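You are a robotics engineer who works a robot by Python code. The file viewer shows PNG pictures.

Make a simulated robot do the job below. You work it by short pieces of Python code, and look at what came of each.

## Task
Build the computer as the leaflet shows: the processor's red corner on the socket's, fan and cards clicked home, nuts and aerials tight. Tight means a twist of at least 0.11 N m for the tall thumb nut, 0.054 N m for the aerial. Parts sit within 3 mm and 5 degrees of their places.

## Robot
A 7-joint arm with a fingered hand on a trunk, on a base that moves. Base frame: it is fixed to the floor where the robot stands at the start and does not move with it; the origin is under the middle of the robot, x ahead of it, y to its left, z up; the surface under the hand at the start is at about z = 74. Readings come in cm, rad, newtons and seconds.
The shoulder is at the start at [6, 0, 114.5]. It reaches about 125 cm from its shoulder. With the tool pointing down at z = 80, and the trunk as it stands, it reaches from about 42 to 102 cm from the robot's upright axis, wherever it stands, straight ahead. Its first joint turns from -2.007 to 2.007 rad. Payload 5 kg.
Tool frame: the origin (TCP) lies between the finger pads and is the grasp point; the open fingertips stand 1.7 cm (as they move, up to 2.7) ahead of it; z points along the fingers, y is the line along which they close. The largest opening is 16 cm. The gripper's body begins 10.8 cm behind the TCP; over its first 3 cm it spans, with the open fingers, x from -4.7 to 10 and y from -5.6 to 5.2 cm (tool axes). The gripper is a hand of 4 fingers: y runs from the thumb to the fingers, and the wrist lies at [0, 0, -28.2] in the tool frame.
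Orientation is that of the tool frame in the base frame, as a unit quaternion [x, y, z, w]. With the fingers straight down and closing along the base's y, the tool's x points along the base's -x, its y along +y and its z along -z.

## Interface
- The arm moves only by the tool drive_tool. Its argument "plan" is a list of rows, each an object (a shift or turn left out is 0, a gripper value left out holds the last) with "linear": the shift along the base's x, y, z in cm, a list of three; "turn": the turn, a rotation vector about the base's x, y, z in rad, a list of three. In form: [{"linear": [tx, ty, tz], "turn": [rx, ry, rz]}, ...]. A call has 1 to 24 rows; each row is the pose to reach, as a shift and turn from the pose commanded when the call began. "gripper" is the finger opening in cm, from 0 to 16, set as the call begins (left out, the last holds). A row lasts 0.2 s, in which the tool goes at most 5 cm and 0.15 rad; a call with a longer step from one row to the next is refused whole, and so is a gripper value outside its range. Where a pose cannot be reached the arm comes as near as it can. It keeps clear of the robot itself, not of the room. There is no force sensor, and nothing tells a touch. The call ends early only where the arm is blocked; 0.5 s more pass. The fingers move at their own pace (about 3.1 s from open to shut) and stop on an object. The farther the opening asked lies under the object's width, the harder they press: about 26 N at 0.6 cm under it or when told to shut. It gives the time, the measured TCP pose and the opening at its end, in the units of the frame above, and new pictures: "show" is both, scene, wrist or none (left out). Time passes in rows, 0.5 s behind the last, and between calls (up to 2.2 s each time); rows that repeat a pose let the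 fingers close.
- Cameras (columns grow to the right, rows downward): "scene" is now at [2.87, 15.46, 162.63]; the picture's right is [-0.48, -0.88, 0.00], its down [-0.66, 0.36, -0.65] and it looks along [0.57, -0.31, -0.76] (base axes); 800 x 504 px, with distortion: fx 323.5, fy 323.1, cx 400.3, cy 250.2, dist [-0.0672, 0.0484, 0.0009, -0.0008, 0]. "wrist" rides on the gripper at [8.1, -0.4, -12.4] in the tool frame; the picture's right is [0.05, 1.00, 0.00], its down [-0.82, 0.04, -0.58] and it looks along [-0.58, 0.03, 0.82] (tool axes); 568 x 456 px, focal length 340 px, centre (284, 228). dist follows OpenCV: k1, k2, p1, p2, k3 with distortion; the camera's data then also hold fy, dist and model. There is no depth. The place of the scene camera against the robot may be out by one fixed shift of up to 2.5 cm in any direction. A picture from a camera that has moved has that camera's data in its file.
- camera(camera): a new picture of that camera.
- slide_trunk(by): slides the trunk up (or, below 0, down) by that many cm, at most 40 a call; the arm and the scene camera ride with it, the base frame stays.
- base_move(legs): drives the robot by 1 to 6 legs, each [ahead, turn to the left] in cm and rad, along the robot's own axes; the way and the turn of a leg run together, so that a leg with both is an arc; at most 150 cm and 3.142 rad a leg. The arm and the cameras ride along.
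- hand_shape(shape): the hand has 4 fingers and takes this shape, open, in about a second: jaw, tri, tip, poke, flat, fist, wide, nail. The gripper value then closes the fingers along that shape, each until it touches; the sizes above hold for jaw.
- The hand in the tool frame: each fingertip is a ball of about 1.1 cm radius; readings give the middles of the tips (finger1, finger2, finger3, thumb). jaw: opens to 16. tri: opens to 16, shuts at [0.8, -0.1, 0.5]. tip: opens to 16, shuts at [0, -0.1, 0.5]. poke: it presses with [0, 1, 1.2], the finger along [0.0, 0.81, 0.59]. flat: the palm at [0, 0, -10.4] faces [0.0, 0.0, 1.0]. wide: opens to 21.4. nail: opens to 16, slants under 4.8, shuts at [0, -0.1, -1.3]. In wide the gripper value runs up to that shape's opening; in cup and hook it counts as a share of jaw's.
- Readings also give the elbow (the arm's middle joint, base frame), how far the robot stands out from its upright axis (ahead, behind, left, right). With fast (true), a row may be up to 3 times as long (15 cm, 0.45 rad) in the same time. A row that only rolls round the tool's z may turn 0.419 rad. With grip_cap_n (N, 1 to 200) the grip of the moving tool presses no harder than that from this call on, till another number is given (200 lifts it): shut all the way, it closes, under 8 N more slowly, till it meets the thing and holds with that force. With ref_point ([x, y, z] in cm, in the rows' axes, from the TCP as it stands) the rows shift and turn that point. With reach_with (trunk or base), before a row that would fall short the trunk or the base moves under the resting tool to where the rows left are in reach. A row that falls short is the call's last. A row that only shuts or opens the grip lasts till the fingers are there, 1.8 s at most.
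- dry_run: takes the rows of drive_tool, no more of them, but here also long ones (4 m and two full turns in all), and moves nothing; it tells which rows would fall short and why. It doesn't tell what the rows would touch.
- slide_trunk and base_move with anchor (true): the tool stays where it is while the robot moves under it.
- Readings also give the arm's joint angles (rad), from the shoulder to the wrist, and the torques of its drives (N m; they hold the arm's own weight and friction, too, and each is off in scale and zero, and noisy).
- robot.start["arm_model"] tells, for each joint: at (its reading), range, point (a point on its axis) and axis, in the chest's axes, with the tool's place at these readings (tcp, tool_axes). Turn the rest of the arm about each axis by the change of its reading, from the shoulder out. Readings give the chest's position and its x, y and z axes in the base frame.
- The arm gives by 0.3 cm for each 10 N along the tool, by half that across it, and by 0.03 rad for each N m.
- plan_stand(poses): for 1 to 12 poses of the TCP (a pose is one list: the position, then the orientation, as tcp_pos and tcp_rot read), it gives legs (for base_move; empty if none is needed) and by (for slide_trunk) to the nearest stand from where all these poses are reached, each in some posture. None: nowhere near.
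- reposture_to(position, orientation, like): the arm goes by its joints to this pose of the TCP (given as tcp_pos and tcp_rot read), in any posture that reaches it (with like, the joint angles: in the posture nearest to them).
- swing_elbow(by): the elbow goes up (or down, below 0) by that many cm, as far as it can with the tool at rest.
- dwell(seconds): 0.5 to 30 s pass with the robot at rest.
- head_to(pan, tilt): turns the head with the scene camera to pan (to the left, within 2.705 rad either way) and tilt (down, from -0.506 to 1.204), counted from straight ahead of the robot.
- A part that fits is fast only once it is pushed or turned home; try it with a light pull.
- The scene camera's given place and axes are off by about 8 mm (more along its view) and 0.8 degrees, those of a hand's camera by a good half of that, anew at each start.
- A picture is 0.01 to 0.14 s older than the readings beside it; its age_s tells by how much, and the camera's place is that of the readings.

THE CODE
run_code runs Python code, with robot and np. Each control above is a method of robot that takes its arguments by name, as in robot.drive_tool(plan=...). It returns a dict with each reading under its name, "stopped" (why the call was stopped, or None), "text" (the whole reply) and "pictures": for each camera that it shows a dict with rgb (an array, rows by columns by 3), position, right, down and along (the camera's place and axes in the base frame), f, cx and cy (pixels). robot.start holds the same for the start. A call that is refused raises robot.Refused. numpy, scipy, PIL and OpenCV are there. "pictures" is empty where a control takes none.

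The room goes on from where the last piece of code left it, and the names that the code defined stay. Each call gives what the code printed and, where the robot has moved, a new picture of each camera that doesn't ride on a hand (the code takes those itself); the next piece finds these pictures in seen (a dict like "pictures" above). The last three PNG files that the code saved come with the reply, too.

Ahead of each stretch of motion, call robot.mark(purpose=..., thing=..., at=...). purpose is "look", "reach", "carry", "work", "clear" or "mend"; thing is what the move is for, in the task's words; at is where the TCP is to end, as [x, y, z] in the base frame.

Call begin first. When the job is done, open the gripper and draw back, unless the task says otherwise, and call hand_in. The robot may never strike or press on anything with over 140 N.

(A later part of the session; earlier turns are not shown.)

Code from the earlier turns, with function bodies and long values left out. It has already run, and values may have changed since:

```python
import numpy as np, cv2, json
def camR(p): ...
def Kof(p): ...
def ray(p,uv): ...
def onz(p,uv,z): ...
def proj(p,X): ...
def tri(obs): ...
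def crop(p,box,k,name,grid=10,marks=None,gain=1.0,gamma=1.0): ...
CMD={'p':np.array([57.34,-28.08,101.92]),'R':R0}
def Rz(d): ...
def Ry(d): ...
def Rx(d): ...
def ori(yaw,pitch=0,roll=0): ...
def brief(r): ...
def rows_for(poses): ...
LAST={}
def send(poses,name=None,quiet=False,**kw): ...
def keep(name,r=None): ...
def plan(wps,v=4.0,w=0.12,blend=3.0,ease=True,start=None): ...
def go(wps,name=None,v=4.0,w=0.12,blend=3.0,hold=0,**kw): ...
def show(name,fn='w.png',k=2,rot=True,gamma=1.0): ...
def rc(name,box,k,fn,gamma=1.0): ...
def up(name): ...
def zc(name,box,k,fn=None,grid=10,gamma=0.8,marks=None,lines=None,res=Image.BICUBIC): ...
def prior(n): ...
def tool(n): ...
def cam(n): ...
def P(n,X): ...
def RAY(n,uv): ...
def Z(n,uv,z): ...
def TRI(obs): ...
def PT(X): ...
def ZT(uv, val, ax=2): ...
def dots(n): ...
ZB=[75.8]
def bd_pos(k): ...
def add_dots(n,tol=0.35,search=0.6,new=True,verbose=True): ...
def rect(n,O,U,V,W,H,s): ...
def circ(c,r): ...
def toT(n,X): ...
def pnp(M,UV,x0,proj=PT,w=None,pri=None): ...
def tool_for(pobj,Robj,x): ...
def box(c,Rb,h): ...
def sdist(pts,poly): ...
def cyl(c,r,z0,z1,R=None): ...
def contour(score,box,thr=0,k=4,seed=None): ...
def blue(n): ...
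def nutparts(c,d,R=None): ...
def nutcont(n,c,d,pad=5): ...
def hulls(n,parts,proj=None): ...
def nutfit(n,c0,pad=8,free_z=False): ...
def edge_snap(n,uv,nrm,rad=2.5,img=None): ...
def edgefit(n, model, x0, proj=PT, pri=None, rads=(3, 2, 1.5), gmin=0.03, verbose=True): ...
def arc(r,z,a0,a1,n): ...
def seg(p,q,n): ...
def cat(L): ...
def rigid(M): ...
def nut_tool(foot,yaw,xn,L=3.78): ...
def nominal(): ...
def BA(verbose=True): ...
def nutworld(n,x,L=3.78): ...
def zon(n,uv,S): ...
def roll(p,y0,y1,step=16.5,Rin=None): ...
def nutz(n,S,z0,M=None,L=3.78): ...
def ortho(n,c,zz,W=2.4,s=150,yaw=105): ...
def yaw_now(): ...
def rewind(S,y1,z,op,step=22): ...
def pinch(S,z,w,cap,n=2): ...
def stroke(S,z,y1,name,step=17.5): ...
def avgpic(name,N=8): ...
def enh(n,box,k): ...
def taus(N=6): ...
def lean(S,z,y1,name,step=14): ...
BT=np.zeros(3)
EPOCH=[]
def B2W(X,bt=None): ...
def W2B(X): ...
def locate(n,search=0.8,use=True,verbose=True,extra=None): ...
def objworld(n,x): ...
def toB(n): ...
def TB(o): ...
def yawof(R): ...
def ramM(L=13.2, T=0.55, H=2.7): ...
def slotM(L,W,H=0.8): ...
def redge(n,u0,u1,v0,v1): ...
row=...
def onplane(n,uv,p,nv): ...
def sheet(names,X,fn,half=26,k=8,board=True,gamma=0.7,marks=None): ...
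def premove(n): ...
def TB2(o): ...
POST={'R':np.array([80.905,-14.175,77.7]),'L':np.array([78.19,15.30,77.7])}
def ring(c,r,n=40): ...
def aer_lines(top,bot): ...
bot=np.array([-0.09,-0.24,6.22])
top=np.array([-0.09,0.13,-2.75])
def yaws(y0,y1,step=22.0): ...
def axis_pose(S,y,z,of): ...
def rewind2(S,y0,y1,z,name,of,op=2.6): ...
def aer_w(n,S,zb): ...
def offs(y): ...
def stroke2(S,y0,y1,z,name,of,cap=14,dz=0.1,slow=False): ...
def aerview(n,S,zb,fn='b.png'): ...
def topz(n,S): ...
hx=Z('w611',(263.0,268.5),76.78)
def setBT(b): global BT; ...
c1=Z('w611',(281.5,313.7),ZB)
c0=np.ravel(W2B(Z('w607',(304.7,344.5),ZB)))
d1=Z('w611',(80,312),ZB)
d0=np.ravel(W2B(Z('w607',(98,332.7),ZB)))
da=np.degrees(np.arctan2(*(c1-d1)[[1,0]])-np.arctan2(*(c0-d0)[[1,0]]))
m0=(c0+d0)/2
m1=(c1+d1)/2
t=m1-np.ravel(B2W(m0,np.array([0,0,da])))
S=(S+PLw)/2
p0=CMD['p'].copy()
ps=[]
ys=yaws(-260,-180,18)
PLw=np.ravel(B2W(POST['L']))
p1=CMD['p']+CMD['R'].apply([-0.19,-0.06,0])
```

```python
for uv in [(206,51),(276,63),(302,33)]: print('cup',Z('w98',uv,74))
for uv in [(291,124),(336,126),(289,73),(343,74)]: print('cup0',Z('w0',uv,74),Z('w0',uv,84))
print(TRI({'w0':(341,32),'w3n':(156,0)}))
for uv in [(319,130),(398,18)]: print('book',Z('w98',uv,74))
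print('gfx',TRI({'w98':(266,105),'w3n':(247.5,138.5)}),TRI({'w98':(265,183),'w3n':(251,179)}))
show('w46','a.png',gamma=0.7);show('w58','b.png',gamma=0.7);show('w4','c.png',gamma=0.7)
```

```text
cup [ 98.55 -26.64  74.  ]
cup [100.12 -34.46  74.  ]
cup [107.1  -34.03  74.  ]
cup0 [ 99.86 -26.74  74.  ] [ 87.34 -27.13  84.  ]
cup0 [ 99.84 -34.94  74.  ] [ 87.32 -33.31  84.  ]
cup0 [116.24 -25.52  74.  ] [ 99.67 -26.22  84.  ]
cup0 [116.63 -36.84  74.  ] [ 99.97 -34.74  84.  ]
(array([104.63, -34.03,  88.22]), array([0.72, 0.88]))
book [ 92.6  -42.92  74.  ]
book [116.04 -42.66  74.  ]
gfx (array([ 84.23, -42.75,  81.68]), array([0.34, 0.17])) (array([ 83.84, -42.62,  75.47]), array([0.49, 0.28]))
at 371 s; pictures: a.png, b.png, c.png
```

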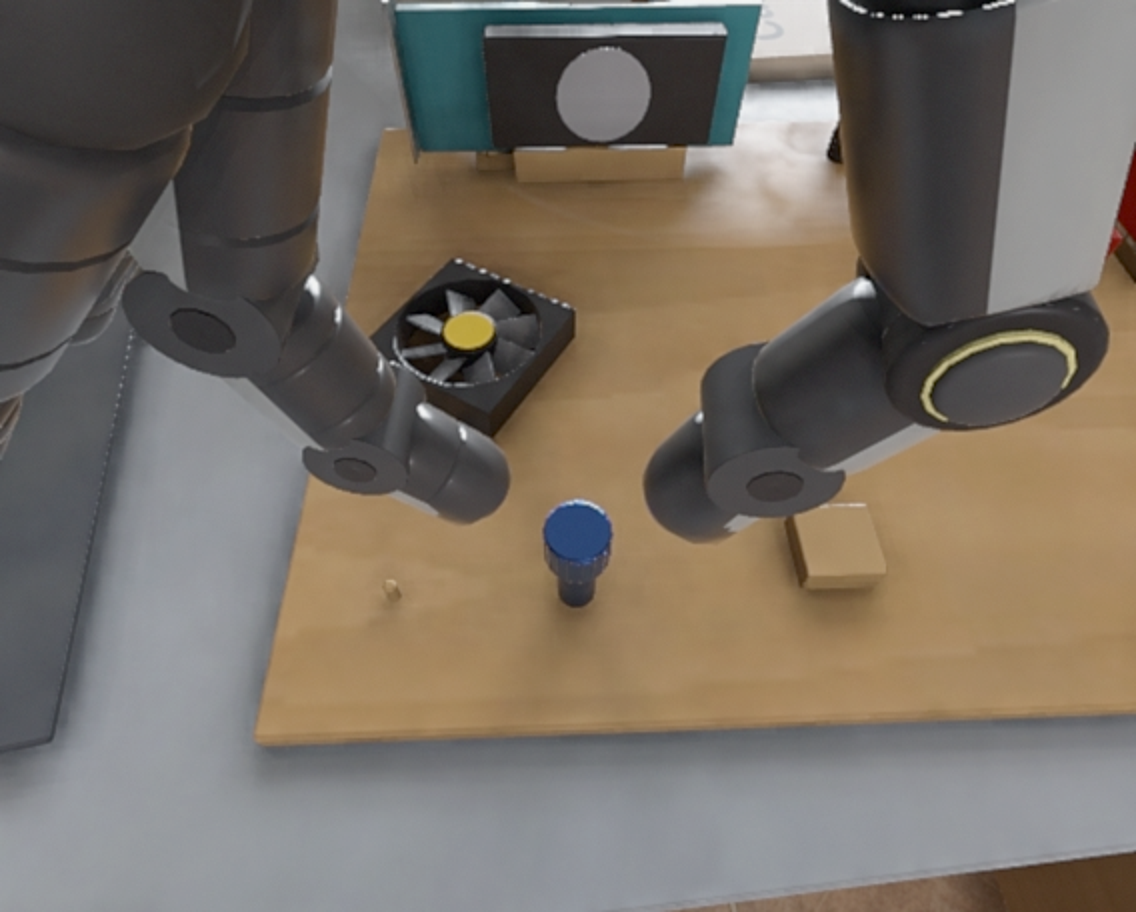

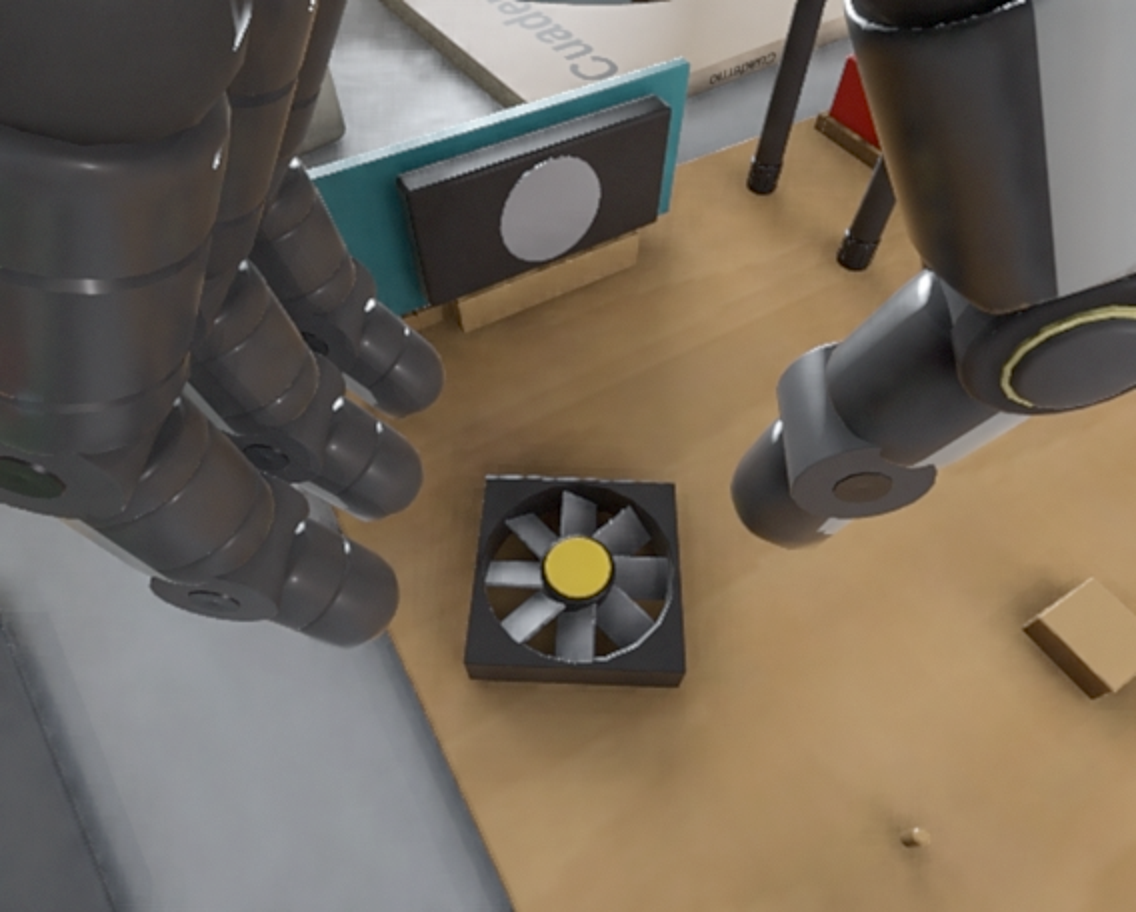

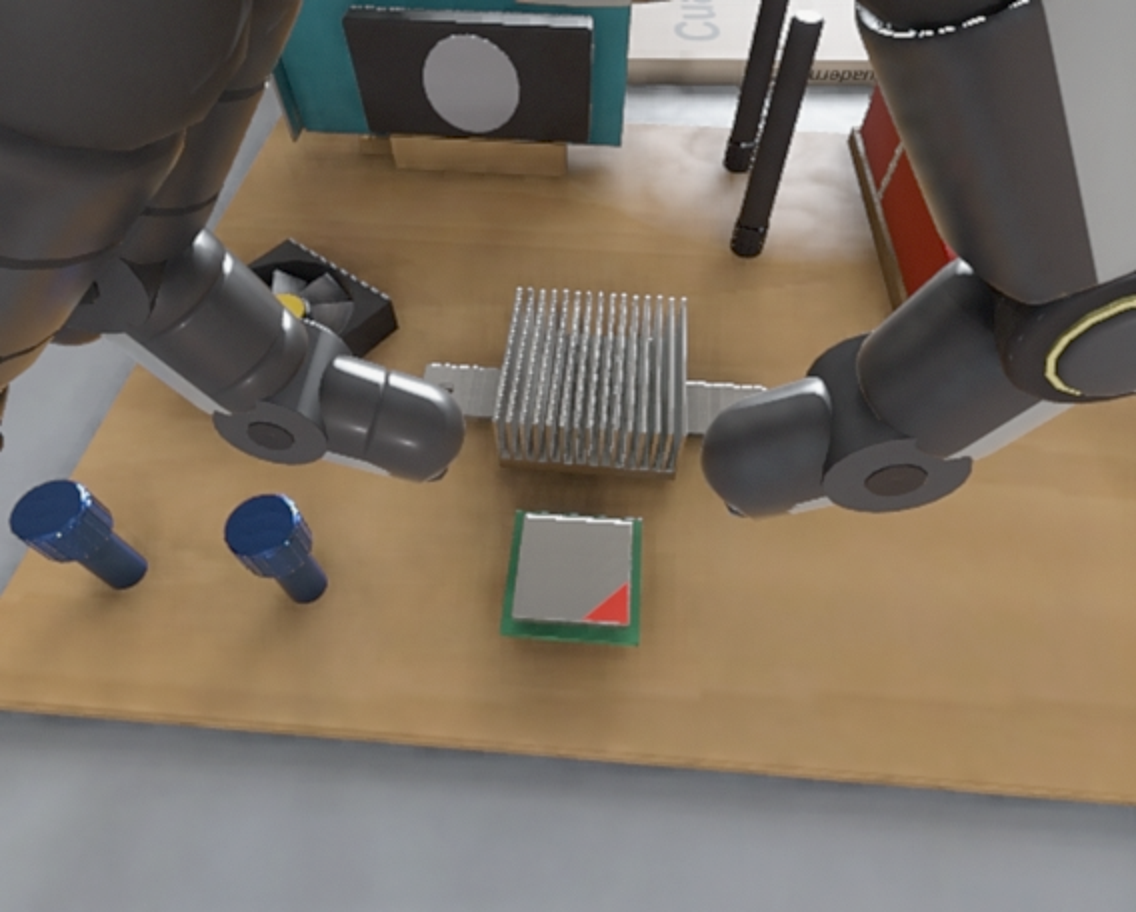

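```python
p0=CMD['p'].copy(); Rc=CMD['R']
robot.mark(purpose='clear',thing='first aerial',at=[p0[0],p0[1],89.3])
r=send([(p0,Rc),(p0+[0,0,0.3],Rc),(p0+[0,0,2.5],ori(-207)),(p0+[0,0,5.2],ori(-202)),(p0+[0,-0.3,6.6],ori(-198))],'w615',gripper=3.0,grip_cap_n=200)
locate('w615'); show('w615','a.png',gamma=0.7)
g=np.array([83.43,-48.2,80.9]); Ra=ori(-50)
robot.mark(purpose='reach',thing='second aerial',at=list(g))
ps=plan([([78,-15,89.5],ori(-125)),(g+[0,0,8.0],Ra),(g+[0,0,2.0],Ra)],v=4.3,w=0.145)
ps+=[(g+[0,0,0.6],Ra),(g,Ra)]
for p,R in ps: print(np.round(p,1),round(yawof(R)),end=' ')
print(len(ps))
d=robot.dry_run(plan=[row(p,R) for p,R in ps]); print(d['text'][:60])
assert 'every row' in d['text']
r=send(ps,'w616')
print(LAST['fingertips'])
show('w616','b.png',gamma=0.7)
A2=np.array([83.46,-48.15])
L=[P('w616',ring([*A2,z],r)) for z,r in [(83.65,0.42),(83.52,0.53),(76.03,0.65),(74.68,0.65)]]
zc('w616',(250,175,335,310),8,'c.png',gamma=0.6,lines=L)
print(toT('w616',np.array([[*A2,83.65],[*A2,74.68]])))
```

```text
t 373.7 stop None tcp [76.46, 15.71, 89.44] err [0.08 0.06 0.04] rerr [0. 0. 0.] gap 3.17 
  q [-0.707, 0.89, -0.733, 1.63, 0.723, 0.911, 1.581] tau [0.27, -31.9, -12.97, -14.41, -0.23, -0.5, 0.21]
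w615 matched 26 of 28 board [-0.99  0.38  2.25] mean [-0.97  0.38  2.25] tool-cmd [0.15 0.15 0.02] [ 0.  0. -0.]
[76.4 14.5 89.4] -195 [76.6 11.4 89.4] -188 [76.8  7.9 89.4] -180 [77.   4.5 89.4] -171 [77.1  1.1 89.4] -163 [77.3 -2.4 89.5] -155 [77.5 -5.8 89.5] -147 [77.7 -9.3 89.5] -139 [ 77.9 -12.7  89.5] -130 [ 78.2 -16.2  89.5] -122 [ 78.8 -19.8  89.4] -114 [ 79.4 -23.4  89.3] -106 [ 80.  -27.1  89.3] -98 [ 80.6 -30.7  89.2] -90 [ 81.2 -34.3  89.2] -81 [ 81.8 -38.   89.1] -73 [ 82.3 -41.6  89. ] -65 [ 82.9 -45.2  89. ] -57 [ 83.4 -47.8  87.7] -50 [ 83.4 -48.2  84.3] -50 [ 83.4 -48.2  82.9] -50 [ 83.4 -48.2  81.5] -50 [ 83.4 -48.2  80.9] -50 23
every row is in reach
fingertips at the last pose, as now be
t 378.6 stop None tcp [83.35, -48.1, 80.98] err [-0.08  0.1   0.08] rerr [0. 0. 0.] gap 3.17 
  q [0.504, 1.23, -0.134, 0.833, 0.143, 1.086, -1.316] tau [0.31, -41.84, -2.16, -18.8, -0.17, -0.56, 0.2]
[[3.06, 12.53, -1.52], [0.01, 2.61, 0.61], [-3.07, 12.36, -1.29], [-0.03, -2.7, 0.49]]
[[-0.02 -0.02 -2.65]
 [-0.02 -0.02  6.32]]
at 379 s; pictures: scene, a.png, b.png, c.png
```

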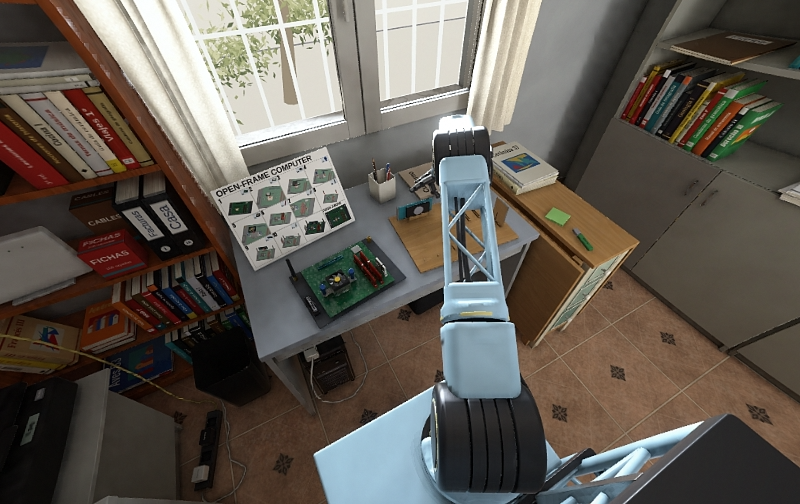

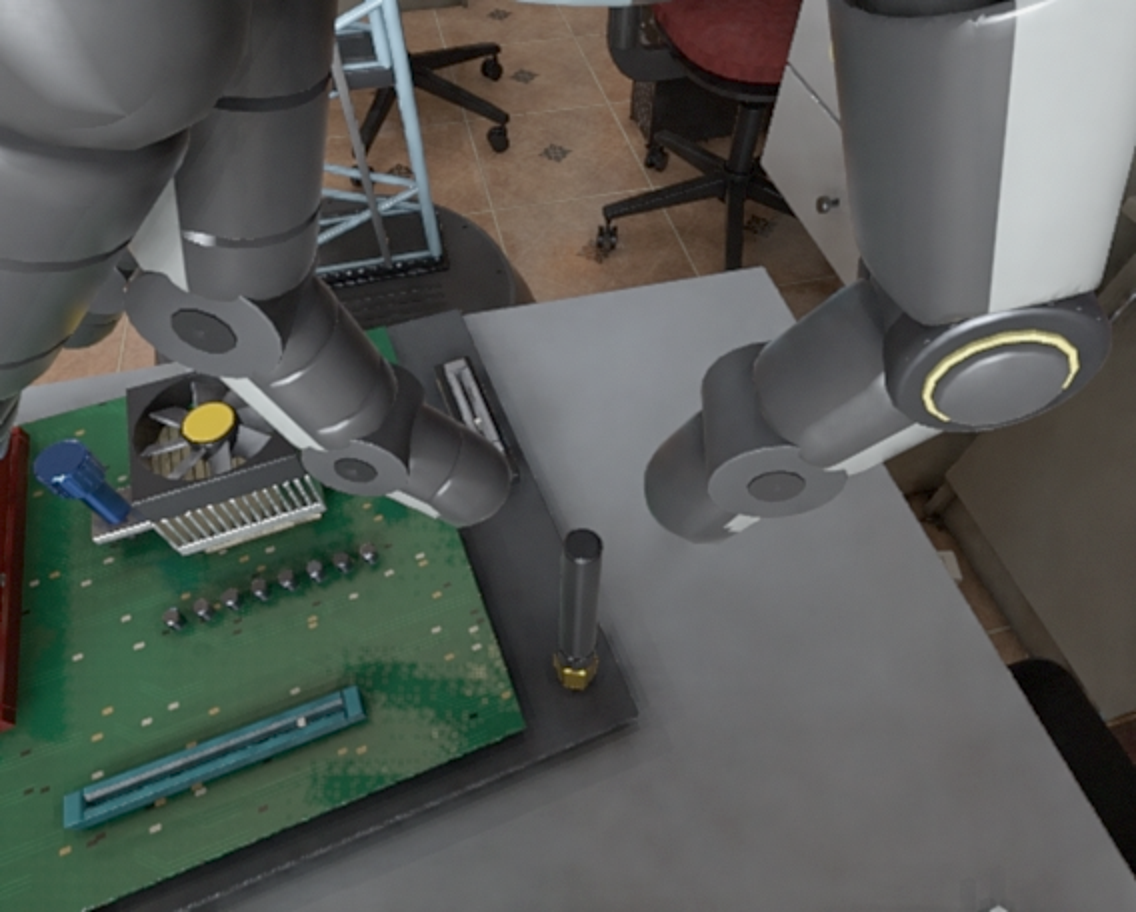

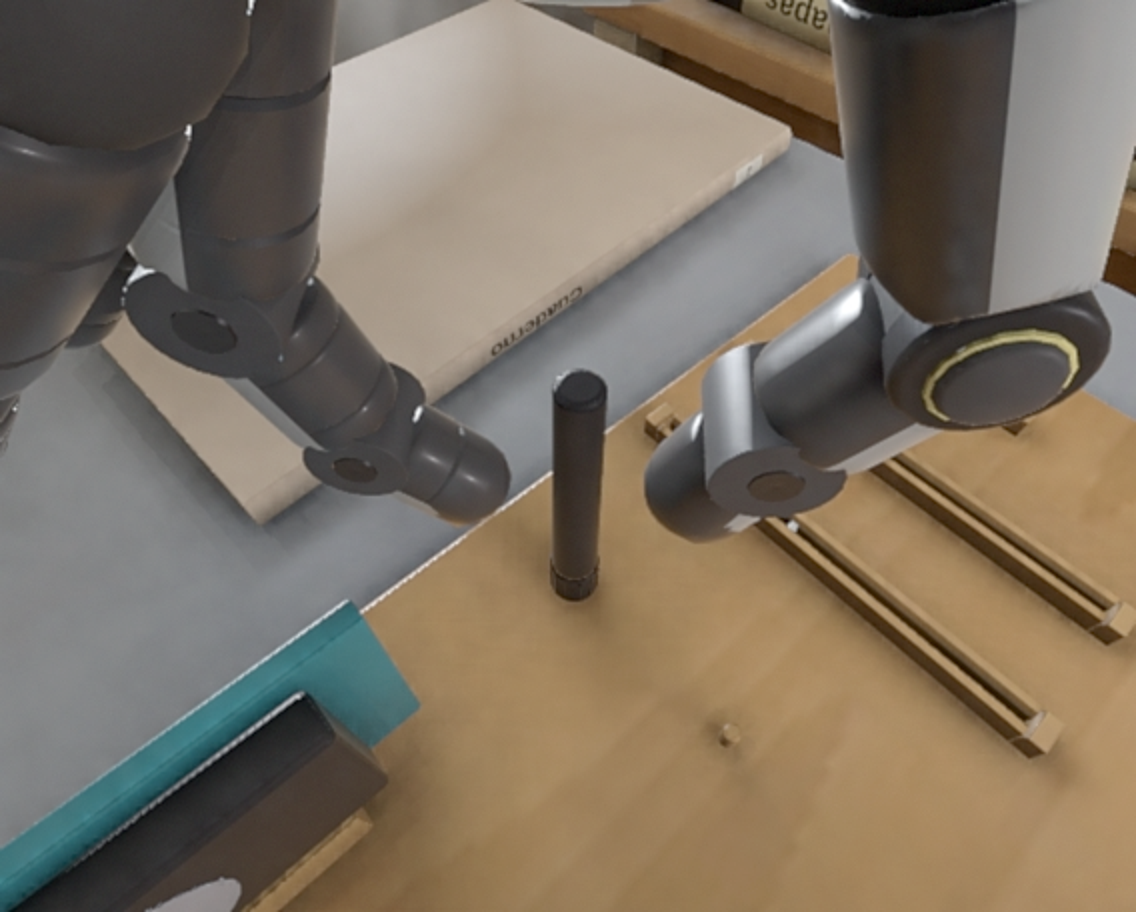

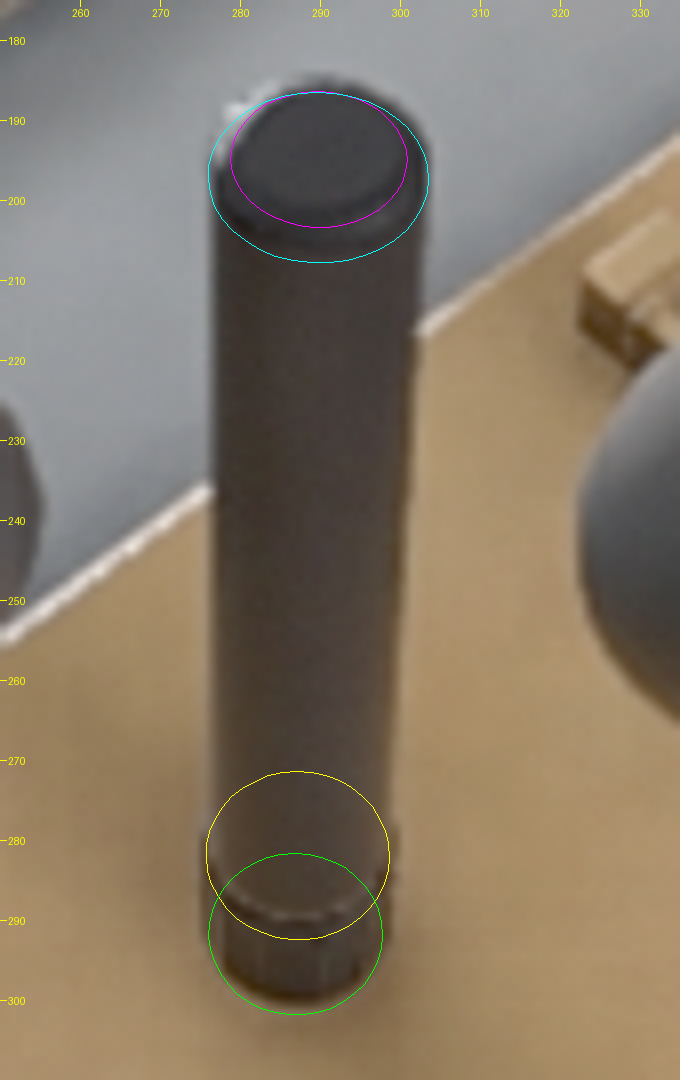

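```python
g2=g+Ra.apply([-0.05,-0.02,0])
r=send([(g2,Ra)]*4,'w617',gripper=0.0,grip_cap_n=12)
print(LAST['fingertips'])
zc('w617',(250,175,335,310),6,'c.png',gamma=0.6)
assert 0.5<LAST['finger_gap']<1.3
PR=np.ravel(B2W(POST['R'])); print(PR)
robot.mark(purpose='carry',thing='second aerial',at=[PR[0],PR[1],83.4])
p0=CMD['p'].copy(); Rb=ori(78,0,2.0)
h=np.array([PR[0],PR[1],77.7+0.7])-Rb.apply([-0.06,-0.2,6.22])-np.array([0.08,0.1,0])
poses=[(p0+[0,0,d],Ra) for d in (0.3,1.0,2.4)]
rest=plan([(p0+[-0.5,0,9.0],ori(-40)),([80.5,-30,89.8],ori(20,0,1)),(h+[0,-1,4.3],ori(72,0,2)),(h+[0,0,0.9],Rb)],v=4.3,w=0.145,start=poses[-1])
rest+=[(h+[0,0,0.25],Rb),(h,Rb)]
for p,R in rest: print(np.round(p,1),round(yawof(R)),end=' ')
print(len(poses+rest))
assert len(poses+rest)<=24
d=robot.dry_run(plan=[row(p,R) for p,R in poses+rest]); print(d['text'][:100])
assert 'every row' in d['text']
r=send(poses+rest,'w618')
print(LAST['fingertips'],LAST["joints allow a turn about the tool's z of"],LAST['elbow'])
locate('w618'); PR=np.ravel(B2W(POST['R'])); print(toT('w618',PR))
show('w618','a.png',gamma=0.7)
L=aer_lines(top,bot)+[P('w618',ring([PR[0],PR[1],z],r)) for z,r in [(76.78,0.8),(76.78,0.27),(77.7,0.25)]]
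zc('w618',(255,175,325,330),8,'b.png',gamma=0.6,lines=L)
```

```text
t 381.1 stop None tcp [83.36, -48.1, 80.96] err [-0.09  0.15  0.06] rerr [ 0. -0.  0.] gap 0.81 
  q [0.506, 1.23, -0.133, 0.833, 0.143, 1.084, -1.316] tau [0.46, -41.91, -2.49, -18.69, -0.23, -0.56, 0.17]
[[2.94, 9.81, 0.31], [0.06, 1.21, 0.54], [-3.04, 9.92, 0.28], [-0.02, -1.63, 0.49]]
[ 80.48 -13.35  77.7 ]
[ 83.3 -48.3  84.6] -48 [ 83.1 -48.1  88.1] -42 [ 82.7 -46.7  89.8] -35 [ 82.4 -44.3  89.9] -27 [ 82.1 -41.9  89.9] -19 [ 81.8 -39.4  89.9] -11 [ 81.4 -37.   89.8] -3 [ 81.1 -34.6  89.8] 5 [ 80.8 -32.1  89.8] 13 [ 80.5 -29.7  89.8] 21 [ 80.5 -27.3  89.6] 29 [ 80.5 -24.9  89.5] 37 [ 80.5 -22.5  89.4] 45 [ 80.4 -20.2  89.2] 53 [ 80.4 -17.8  89.1] 61 [ 80.4 -15.5  88.7] 69 [ 80.4 -13.9  86.8] 76 [ 80.4 -13.5  85.5] 78 [ 80.4 -13.5  84.9] 78 [ 80.4 -13.5  84.6] 78 23
every row is in reach
fingertips at the last pose, as now bent (base frame): [[70.2, -14.4, 84.7], [
t 386.2 stop None tcp [80.45, -13.57, 84.72] err [ 0.04 -0.06  0.1 ] rerr [ 0.  0. -0.] gap 0.8 
  q [0.415, 0.918, 0.367, 1.484, -0.382, 0.848, -2.845] tau [0.37, -35.42, 6.5, -15.23, -0.16, -0.47, 0.17]
[[2.98, 9.45, 0.51], [0.06, 1.21, 0.54], [-3.0, 9.58, 0.38], [-0.02, -1.63, 0.49]] [6.283, -0.524] [45.11, -15.98, 141.59]
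w618 matched 21 of 33 board [-0.97  0.33  2.28] mean [-0.97  0.37  2.26] tool-cmd [0.07 0.08 0.06] [ 0.  0. -0.]
[-0.05 -0.26  6.98]
at 386 s; pictures: scene, c.png, a.png, b.png
```

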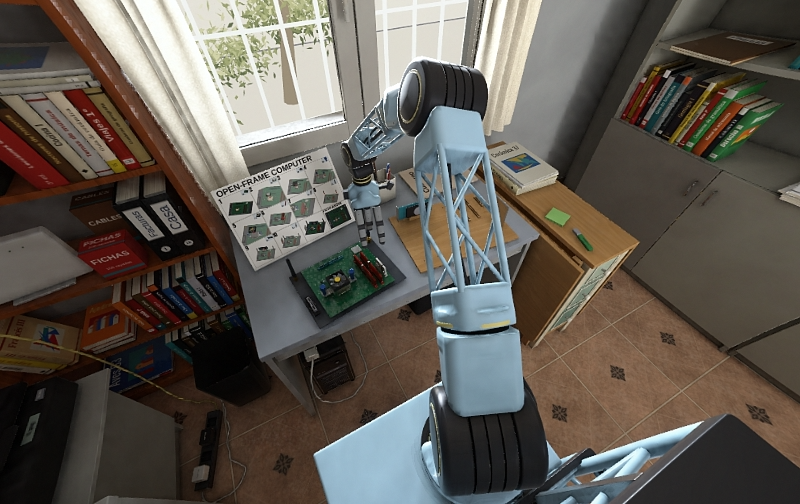

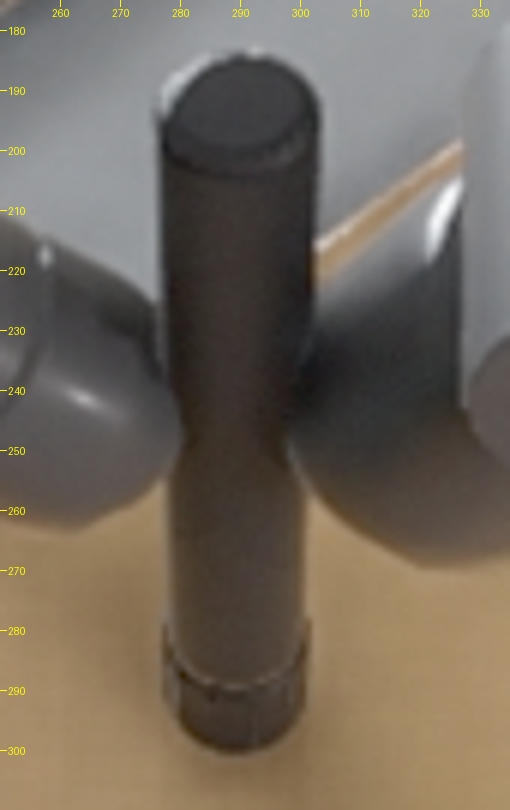

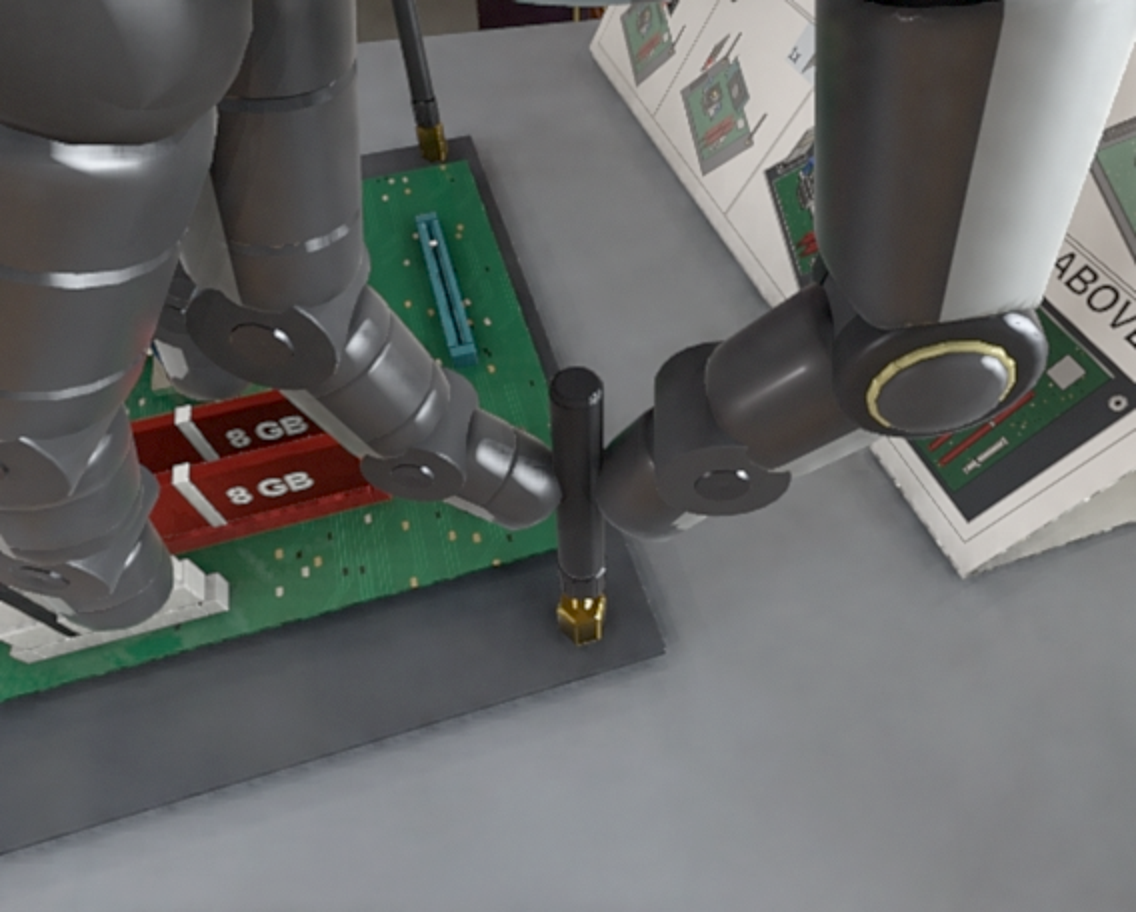

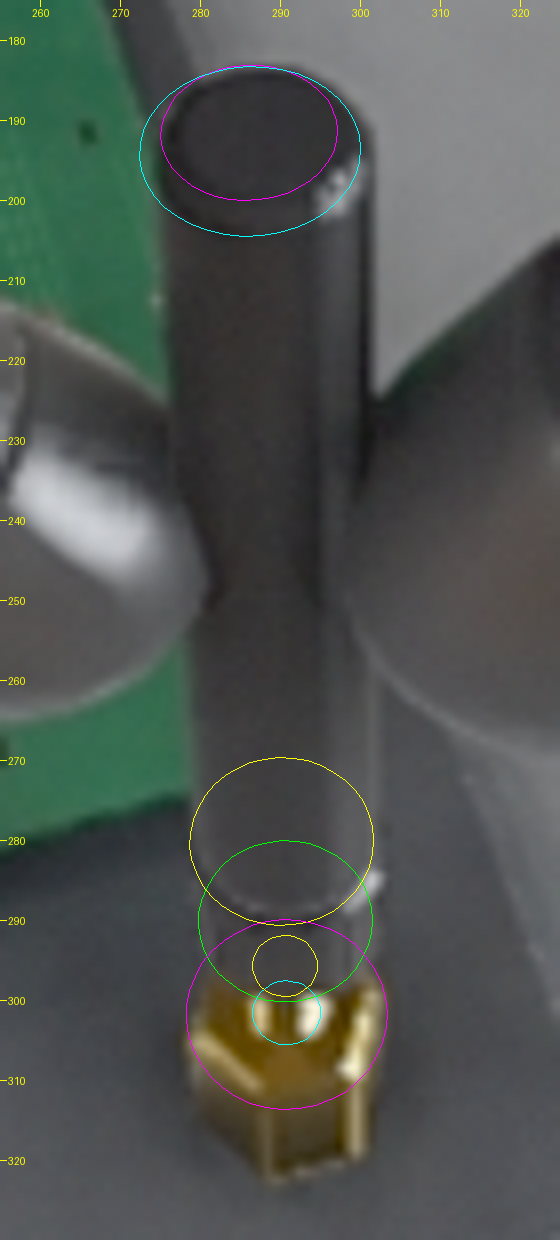

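```python
p1=CMD['p']+Rb.apply([0.03,0.01,0])
r=send([(p1+[0,0,-0.45],Rb),(p1+[0,0,-0.8],Rb),(p1+[0,0,-1.1],Rb),(p1+[0,0,-1.35],Rb)],'w619')
locate('w619'); PR=np.ravel(B2W(POST['R']))
print(toT('w619',PR),topz('w619',PR))
zc('w619',(255,175,325,330),7,'b.png',gamma=0.6,lines=aer_w('w619',PR,77.2)+aer_lines(top,bot)[:1])
zc('w619',(262,265,318,330),12,'c.png',gamma=0.6)
```

```text
t 387.1 stop None tcp [80.48, -13.5, 83.47] err [0.09 0.04 0.2 ] rerr [ 0.  0. -0.] gap 0.78 
  q [0.414, 0.934, 0.361, 1.484, -0.389, 0.833, -2.841] tau [-0.72, -32.87, 6.35, -13.9, -0.14, -0.32, 0.23]
w619 matched 20 of 37 board [-0.97  0.36  2.29] mean [-0.97  0.37  2.26] tool-cmd [0.04 0.08 0.22] [ 0.  0. -0.]
[-0.1  -0.24  5.79] 77.247
at 387 s; pictures: scene, b.png, c.png
```

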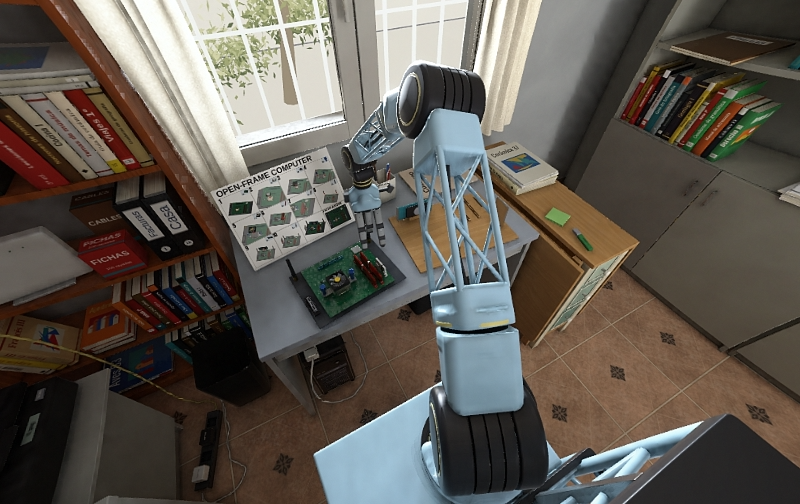

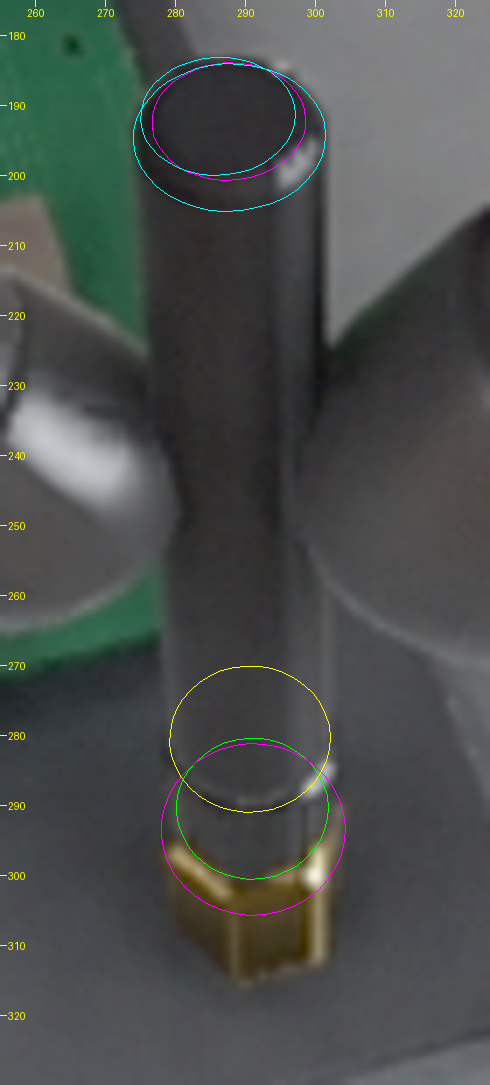

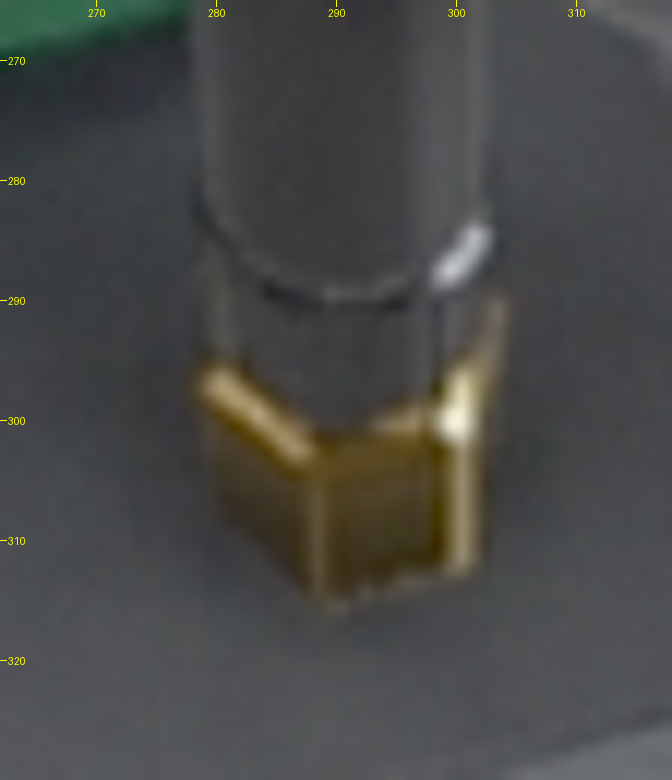

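```python
def offs(y): return np.array([0.08,np.interp(y,[-282,78],[0.04,0.07]),0])
robot.mark(purpose='work',thing='second aerial',at=[PR[0],PR[1],83.2])
z0=CMD['p'][2]
ps=[]
for y in yaws(78,-282,21):
    R=ori(y,0,2.0); f=(78-y)/360
    piv=np.array([PR[0],PR[1],0])-offs(y)
    q=piv-R.apply([-0.09,-0.25,6.22]); q[2]=z0-0.1*f
    ps.append((q,R))
print(len(ps),ps[0][0],CMD['p'])
d=robot.dry_run(plan=[row(p,R) for p,R in ps]); print(d['text'][:100])
r=send(ps,'w620',fast=True)
print(LAST['fingertips'],LAST["joints allow a turn about the tool's z of"],LAST['elbow'])
locate('w620'); print(toT('w620',PR),topz('w620',PR))
zc('w620',(255,175,325,330),7,'b.png',gamma=0.6,lines=aer_w('w620',PR,77.13))
```

```text
19 [ 80.34 -13.5   83.27] [ 80.39 -13.54  83.27]
would fall short: row 10, 11, 12, 13, 14, 15, 16, 17 (row 10: joint 7 at its end (1 is at the should
t 391.4 stop None tcp [80.27, -13.54, 83.35] err [-0.09 -0.06  0.18] rerr [-0.  0. -0.] gap 0.74 
  q [-0.394, 1.176, -0.988, 1.484, 1.038, 1.107, 2.527] tau [-1.25, -34.44, -15.68, -12.03, 0.31, -0.2, 0.12]
[[2.98, 9.45, 0.51], [0.06, 1.21, 0.54], [-3.0, 9.58, 0.38], [-0.02, -1.63, 0.49]] [0.524, -6.283] [50.76, 14.61, 131.5]
w620 matched 20 of 33 board [-0.96  0.34  2.31] mean [-0.97  0.37  2.27] tool-cmd [0.05 0.02 0.17] [-0.  0. -0.]
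[-0.13 -0.27  5.63] 77.113
at 391 s; pictures: scene, b.png
```

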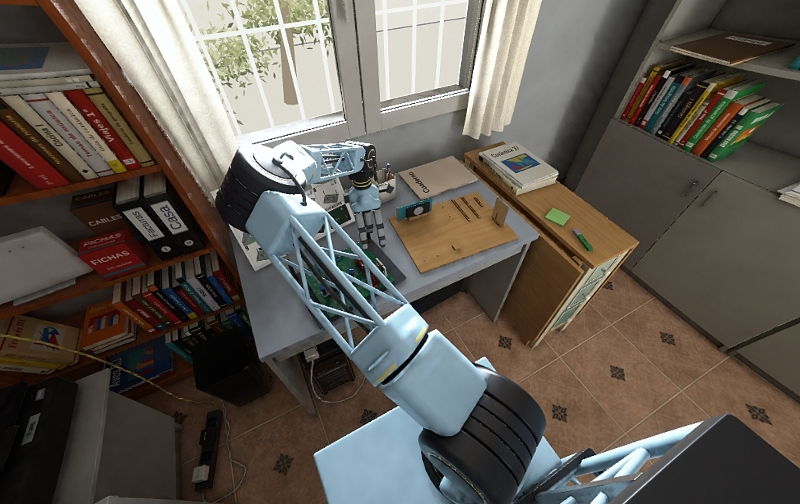

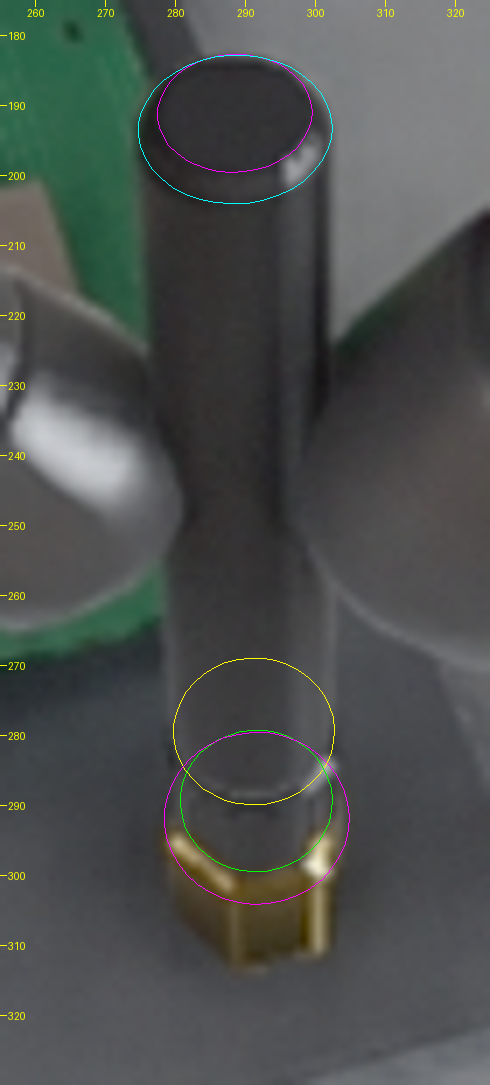

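```python
r=rewind2(PR,-282,78,83.1,'w621',offs)
locate('w621'); print(toT('w621',PR),topz('w621',PR))
r=stroke2(PR,78,-282,83.1,'w622',offs,cap=9)
print(LAST['fingertips'])
aerview('w622',PR,77.02); print(topz('w622',PR))
zc('w622',(262,265,318,330),12,'c.png',gamma=0.6)
```

```text
t 396.6 stop None tcp [80.42, -13.48, 83.13] err [ 0.01 -0.05  0.03] rerr [-0.  0.  0.] gap 2.62 
  q [0.503, 0.956, 0.504, 1.515, -0.576, 0.822, -2.714] tau [0.01, -34.61, 8.91, -14.6, -0.2, -0.52, 0.18]
w621 matched 23 of 34 board [-0.96  0.32  2.22] mean [-0.97  0.36  2.26] tool-cmd [0.11 0.04 0.07] [-0.  0.  0.]
[-0.04  0.02  5.47] 77.104
pinch gap 0.9 tau7 0.17
t 402.9 stop None tcp [80.37, -13.4, 83.02] err [-0.04  0.    0.02] rerr [ 0.    0.   -0.01] gap 0.79 
  q [-0.36, 1.112, -0.885, 1.517, 0.976, 1.0, 2.545] tau [-0.58, -34.45, -16.97, -13.14, -0.05, -0.53, 0.07]
[[3.11, 9.57, 0.44], [-0.01, 1.24, 0.59], [-3.06, 9.58, 0.41], [-0.01, -1.69, 0.39]]
w622 matched 18 of 25 board [-0.93  0.38  2.22] mean [-0.96  0.37  2.26] tool-cmd [0.03 0.05 0.05] [ 0.    0.   -0.01]
post in tool [ 0.02 -0.06  5.35]
77.025
at 403 s; pictures: scene, b.png, c.png
```

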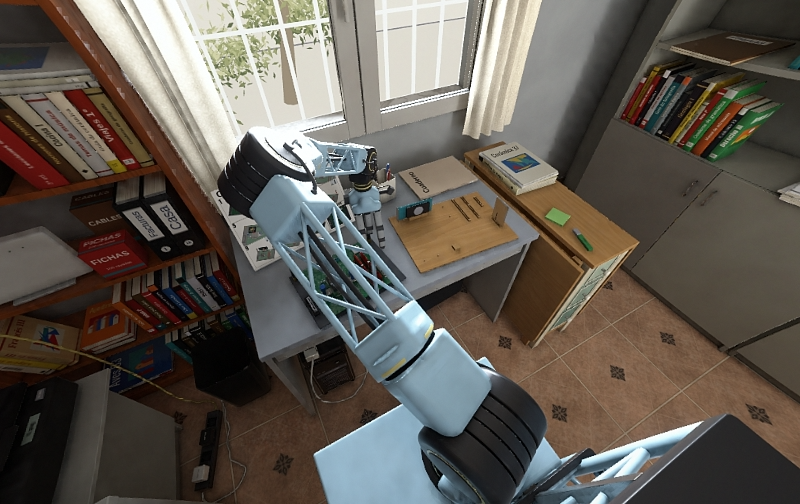

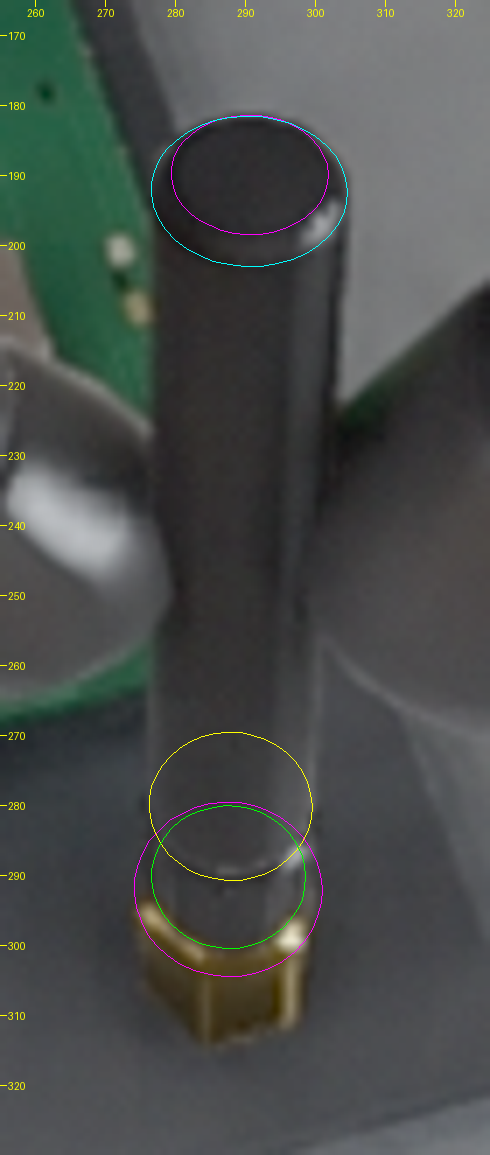

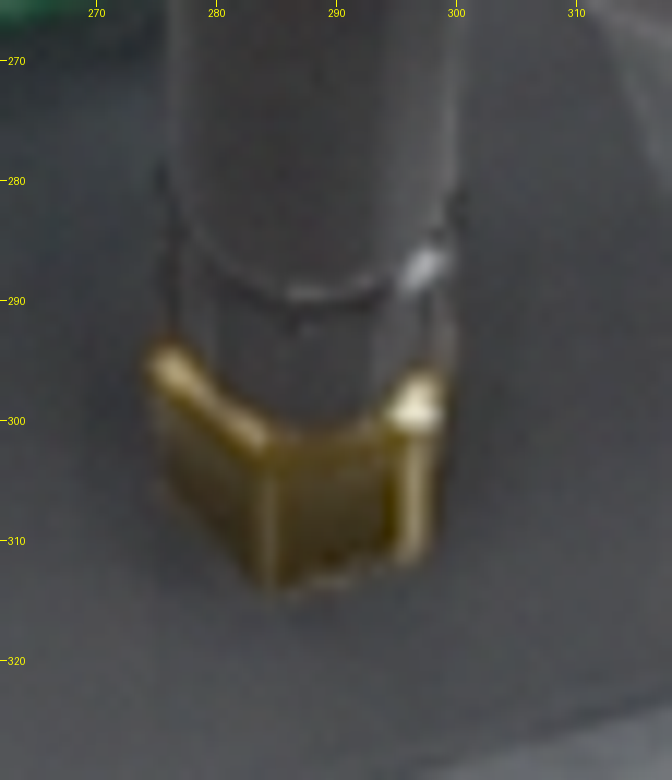

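```python
r=rewind2(PR,-282,78,83.0,'w623',offs)
locate('w623'); print(toT('w623',PR),topz('w623',PR))
r=stroke2(PR,78,-282,83.0,'w624',offs,cap=7,dz=0.08)
print(LAST['fingertips'])
aerview('w624',PR,76.94); print(topz('w624',PR))
zc('w624',(262,265,318,330),12,'c.png',gamma=0.6)
```

```text
t 408.2 stop None tcp [80.42, -13.44, 83.08] err [ 0.01 -0.01  0.08] rerr [-0. -0.  0.] gap 2.6 
  q [0.504, 0.955, 0.501, 1.518, -0.567, 0.813, -2.721] tau [-0.05, -34.98, 8.76, -14.28, -0.18, -0.49, 0.16]
w623 matched 21 of 36 board [-1.01  0.38  2.19] mean [-0.97  0.37  2.25] tool-cmd [0.06 0.02 0.14] [ 0. -0.  0.]
[-0.05  0.    5.44] 77.038
pinch gap 0.98 tau7 0.16
t 414.4 stop None tcp [80.38, -13.27, 82.93] err [-0.03  0.13  0.01] rerr [ 0. -0. -0.] gap 0.93 
  q [-0.363, 1.115, -0.89, 1.518, 0.979, 0.998, 2.541] tau [-0.09, -35.06, -16.5, -13.3, 0.07, -0.52, 0.25]
[[2.97, 9.51, 0.44], [0.02, 1.42, 0.64], [-3.02, 9.54, 0.44], [-0.02, -1.65, 0.3]]
w624 matched 18 of 26 board [-0.97  0.37  2.37] mean [-0.97  0.37  2.26] tool-cmd [0.04 0.09 0.07] [ 0.    0.   -0.01]
post in tool [ 0.04 -0.05  5.29]
76.928
at 414 s; pictures: scene, b.png, c.png
```

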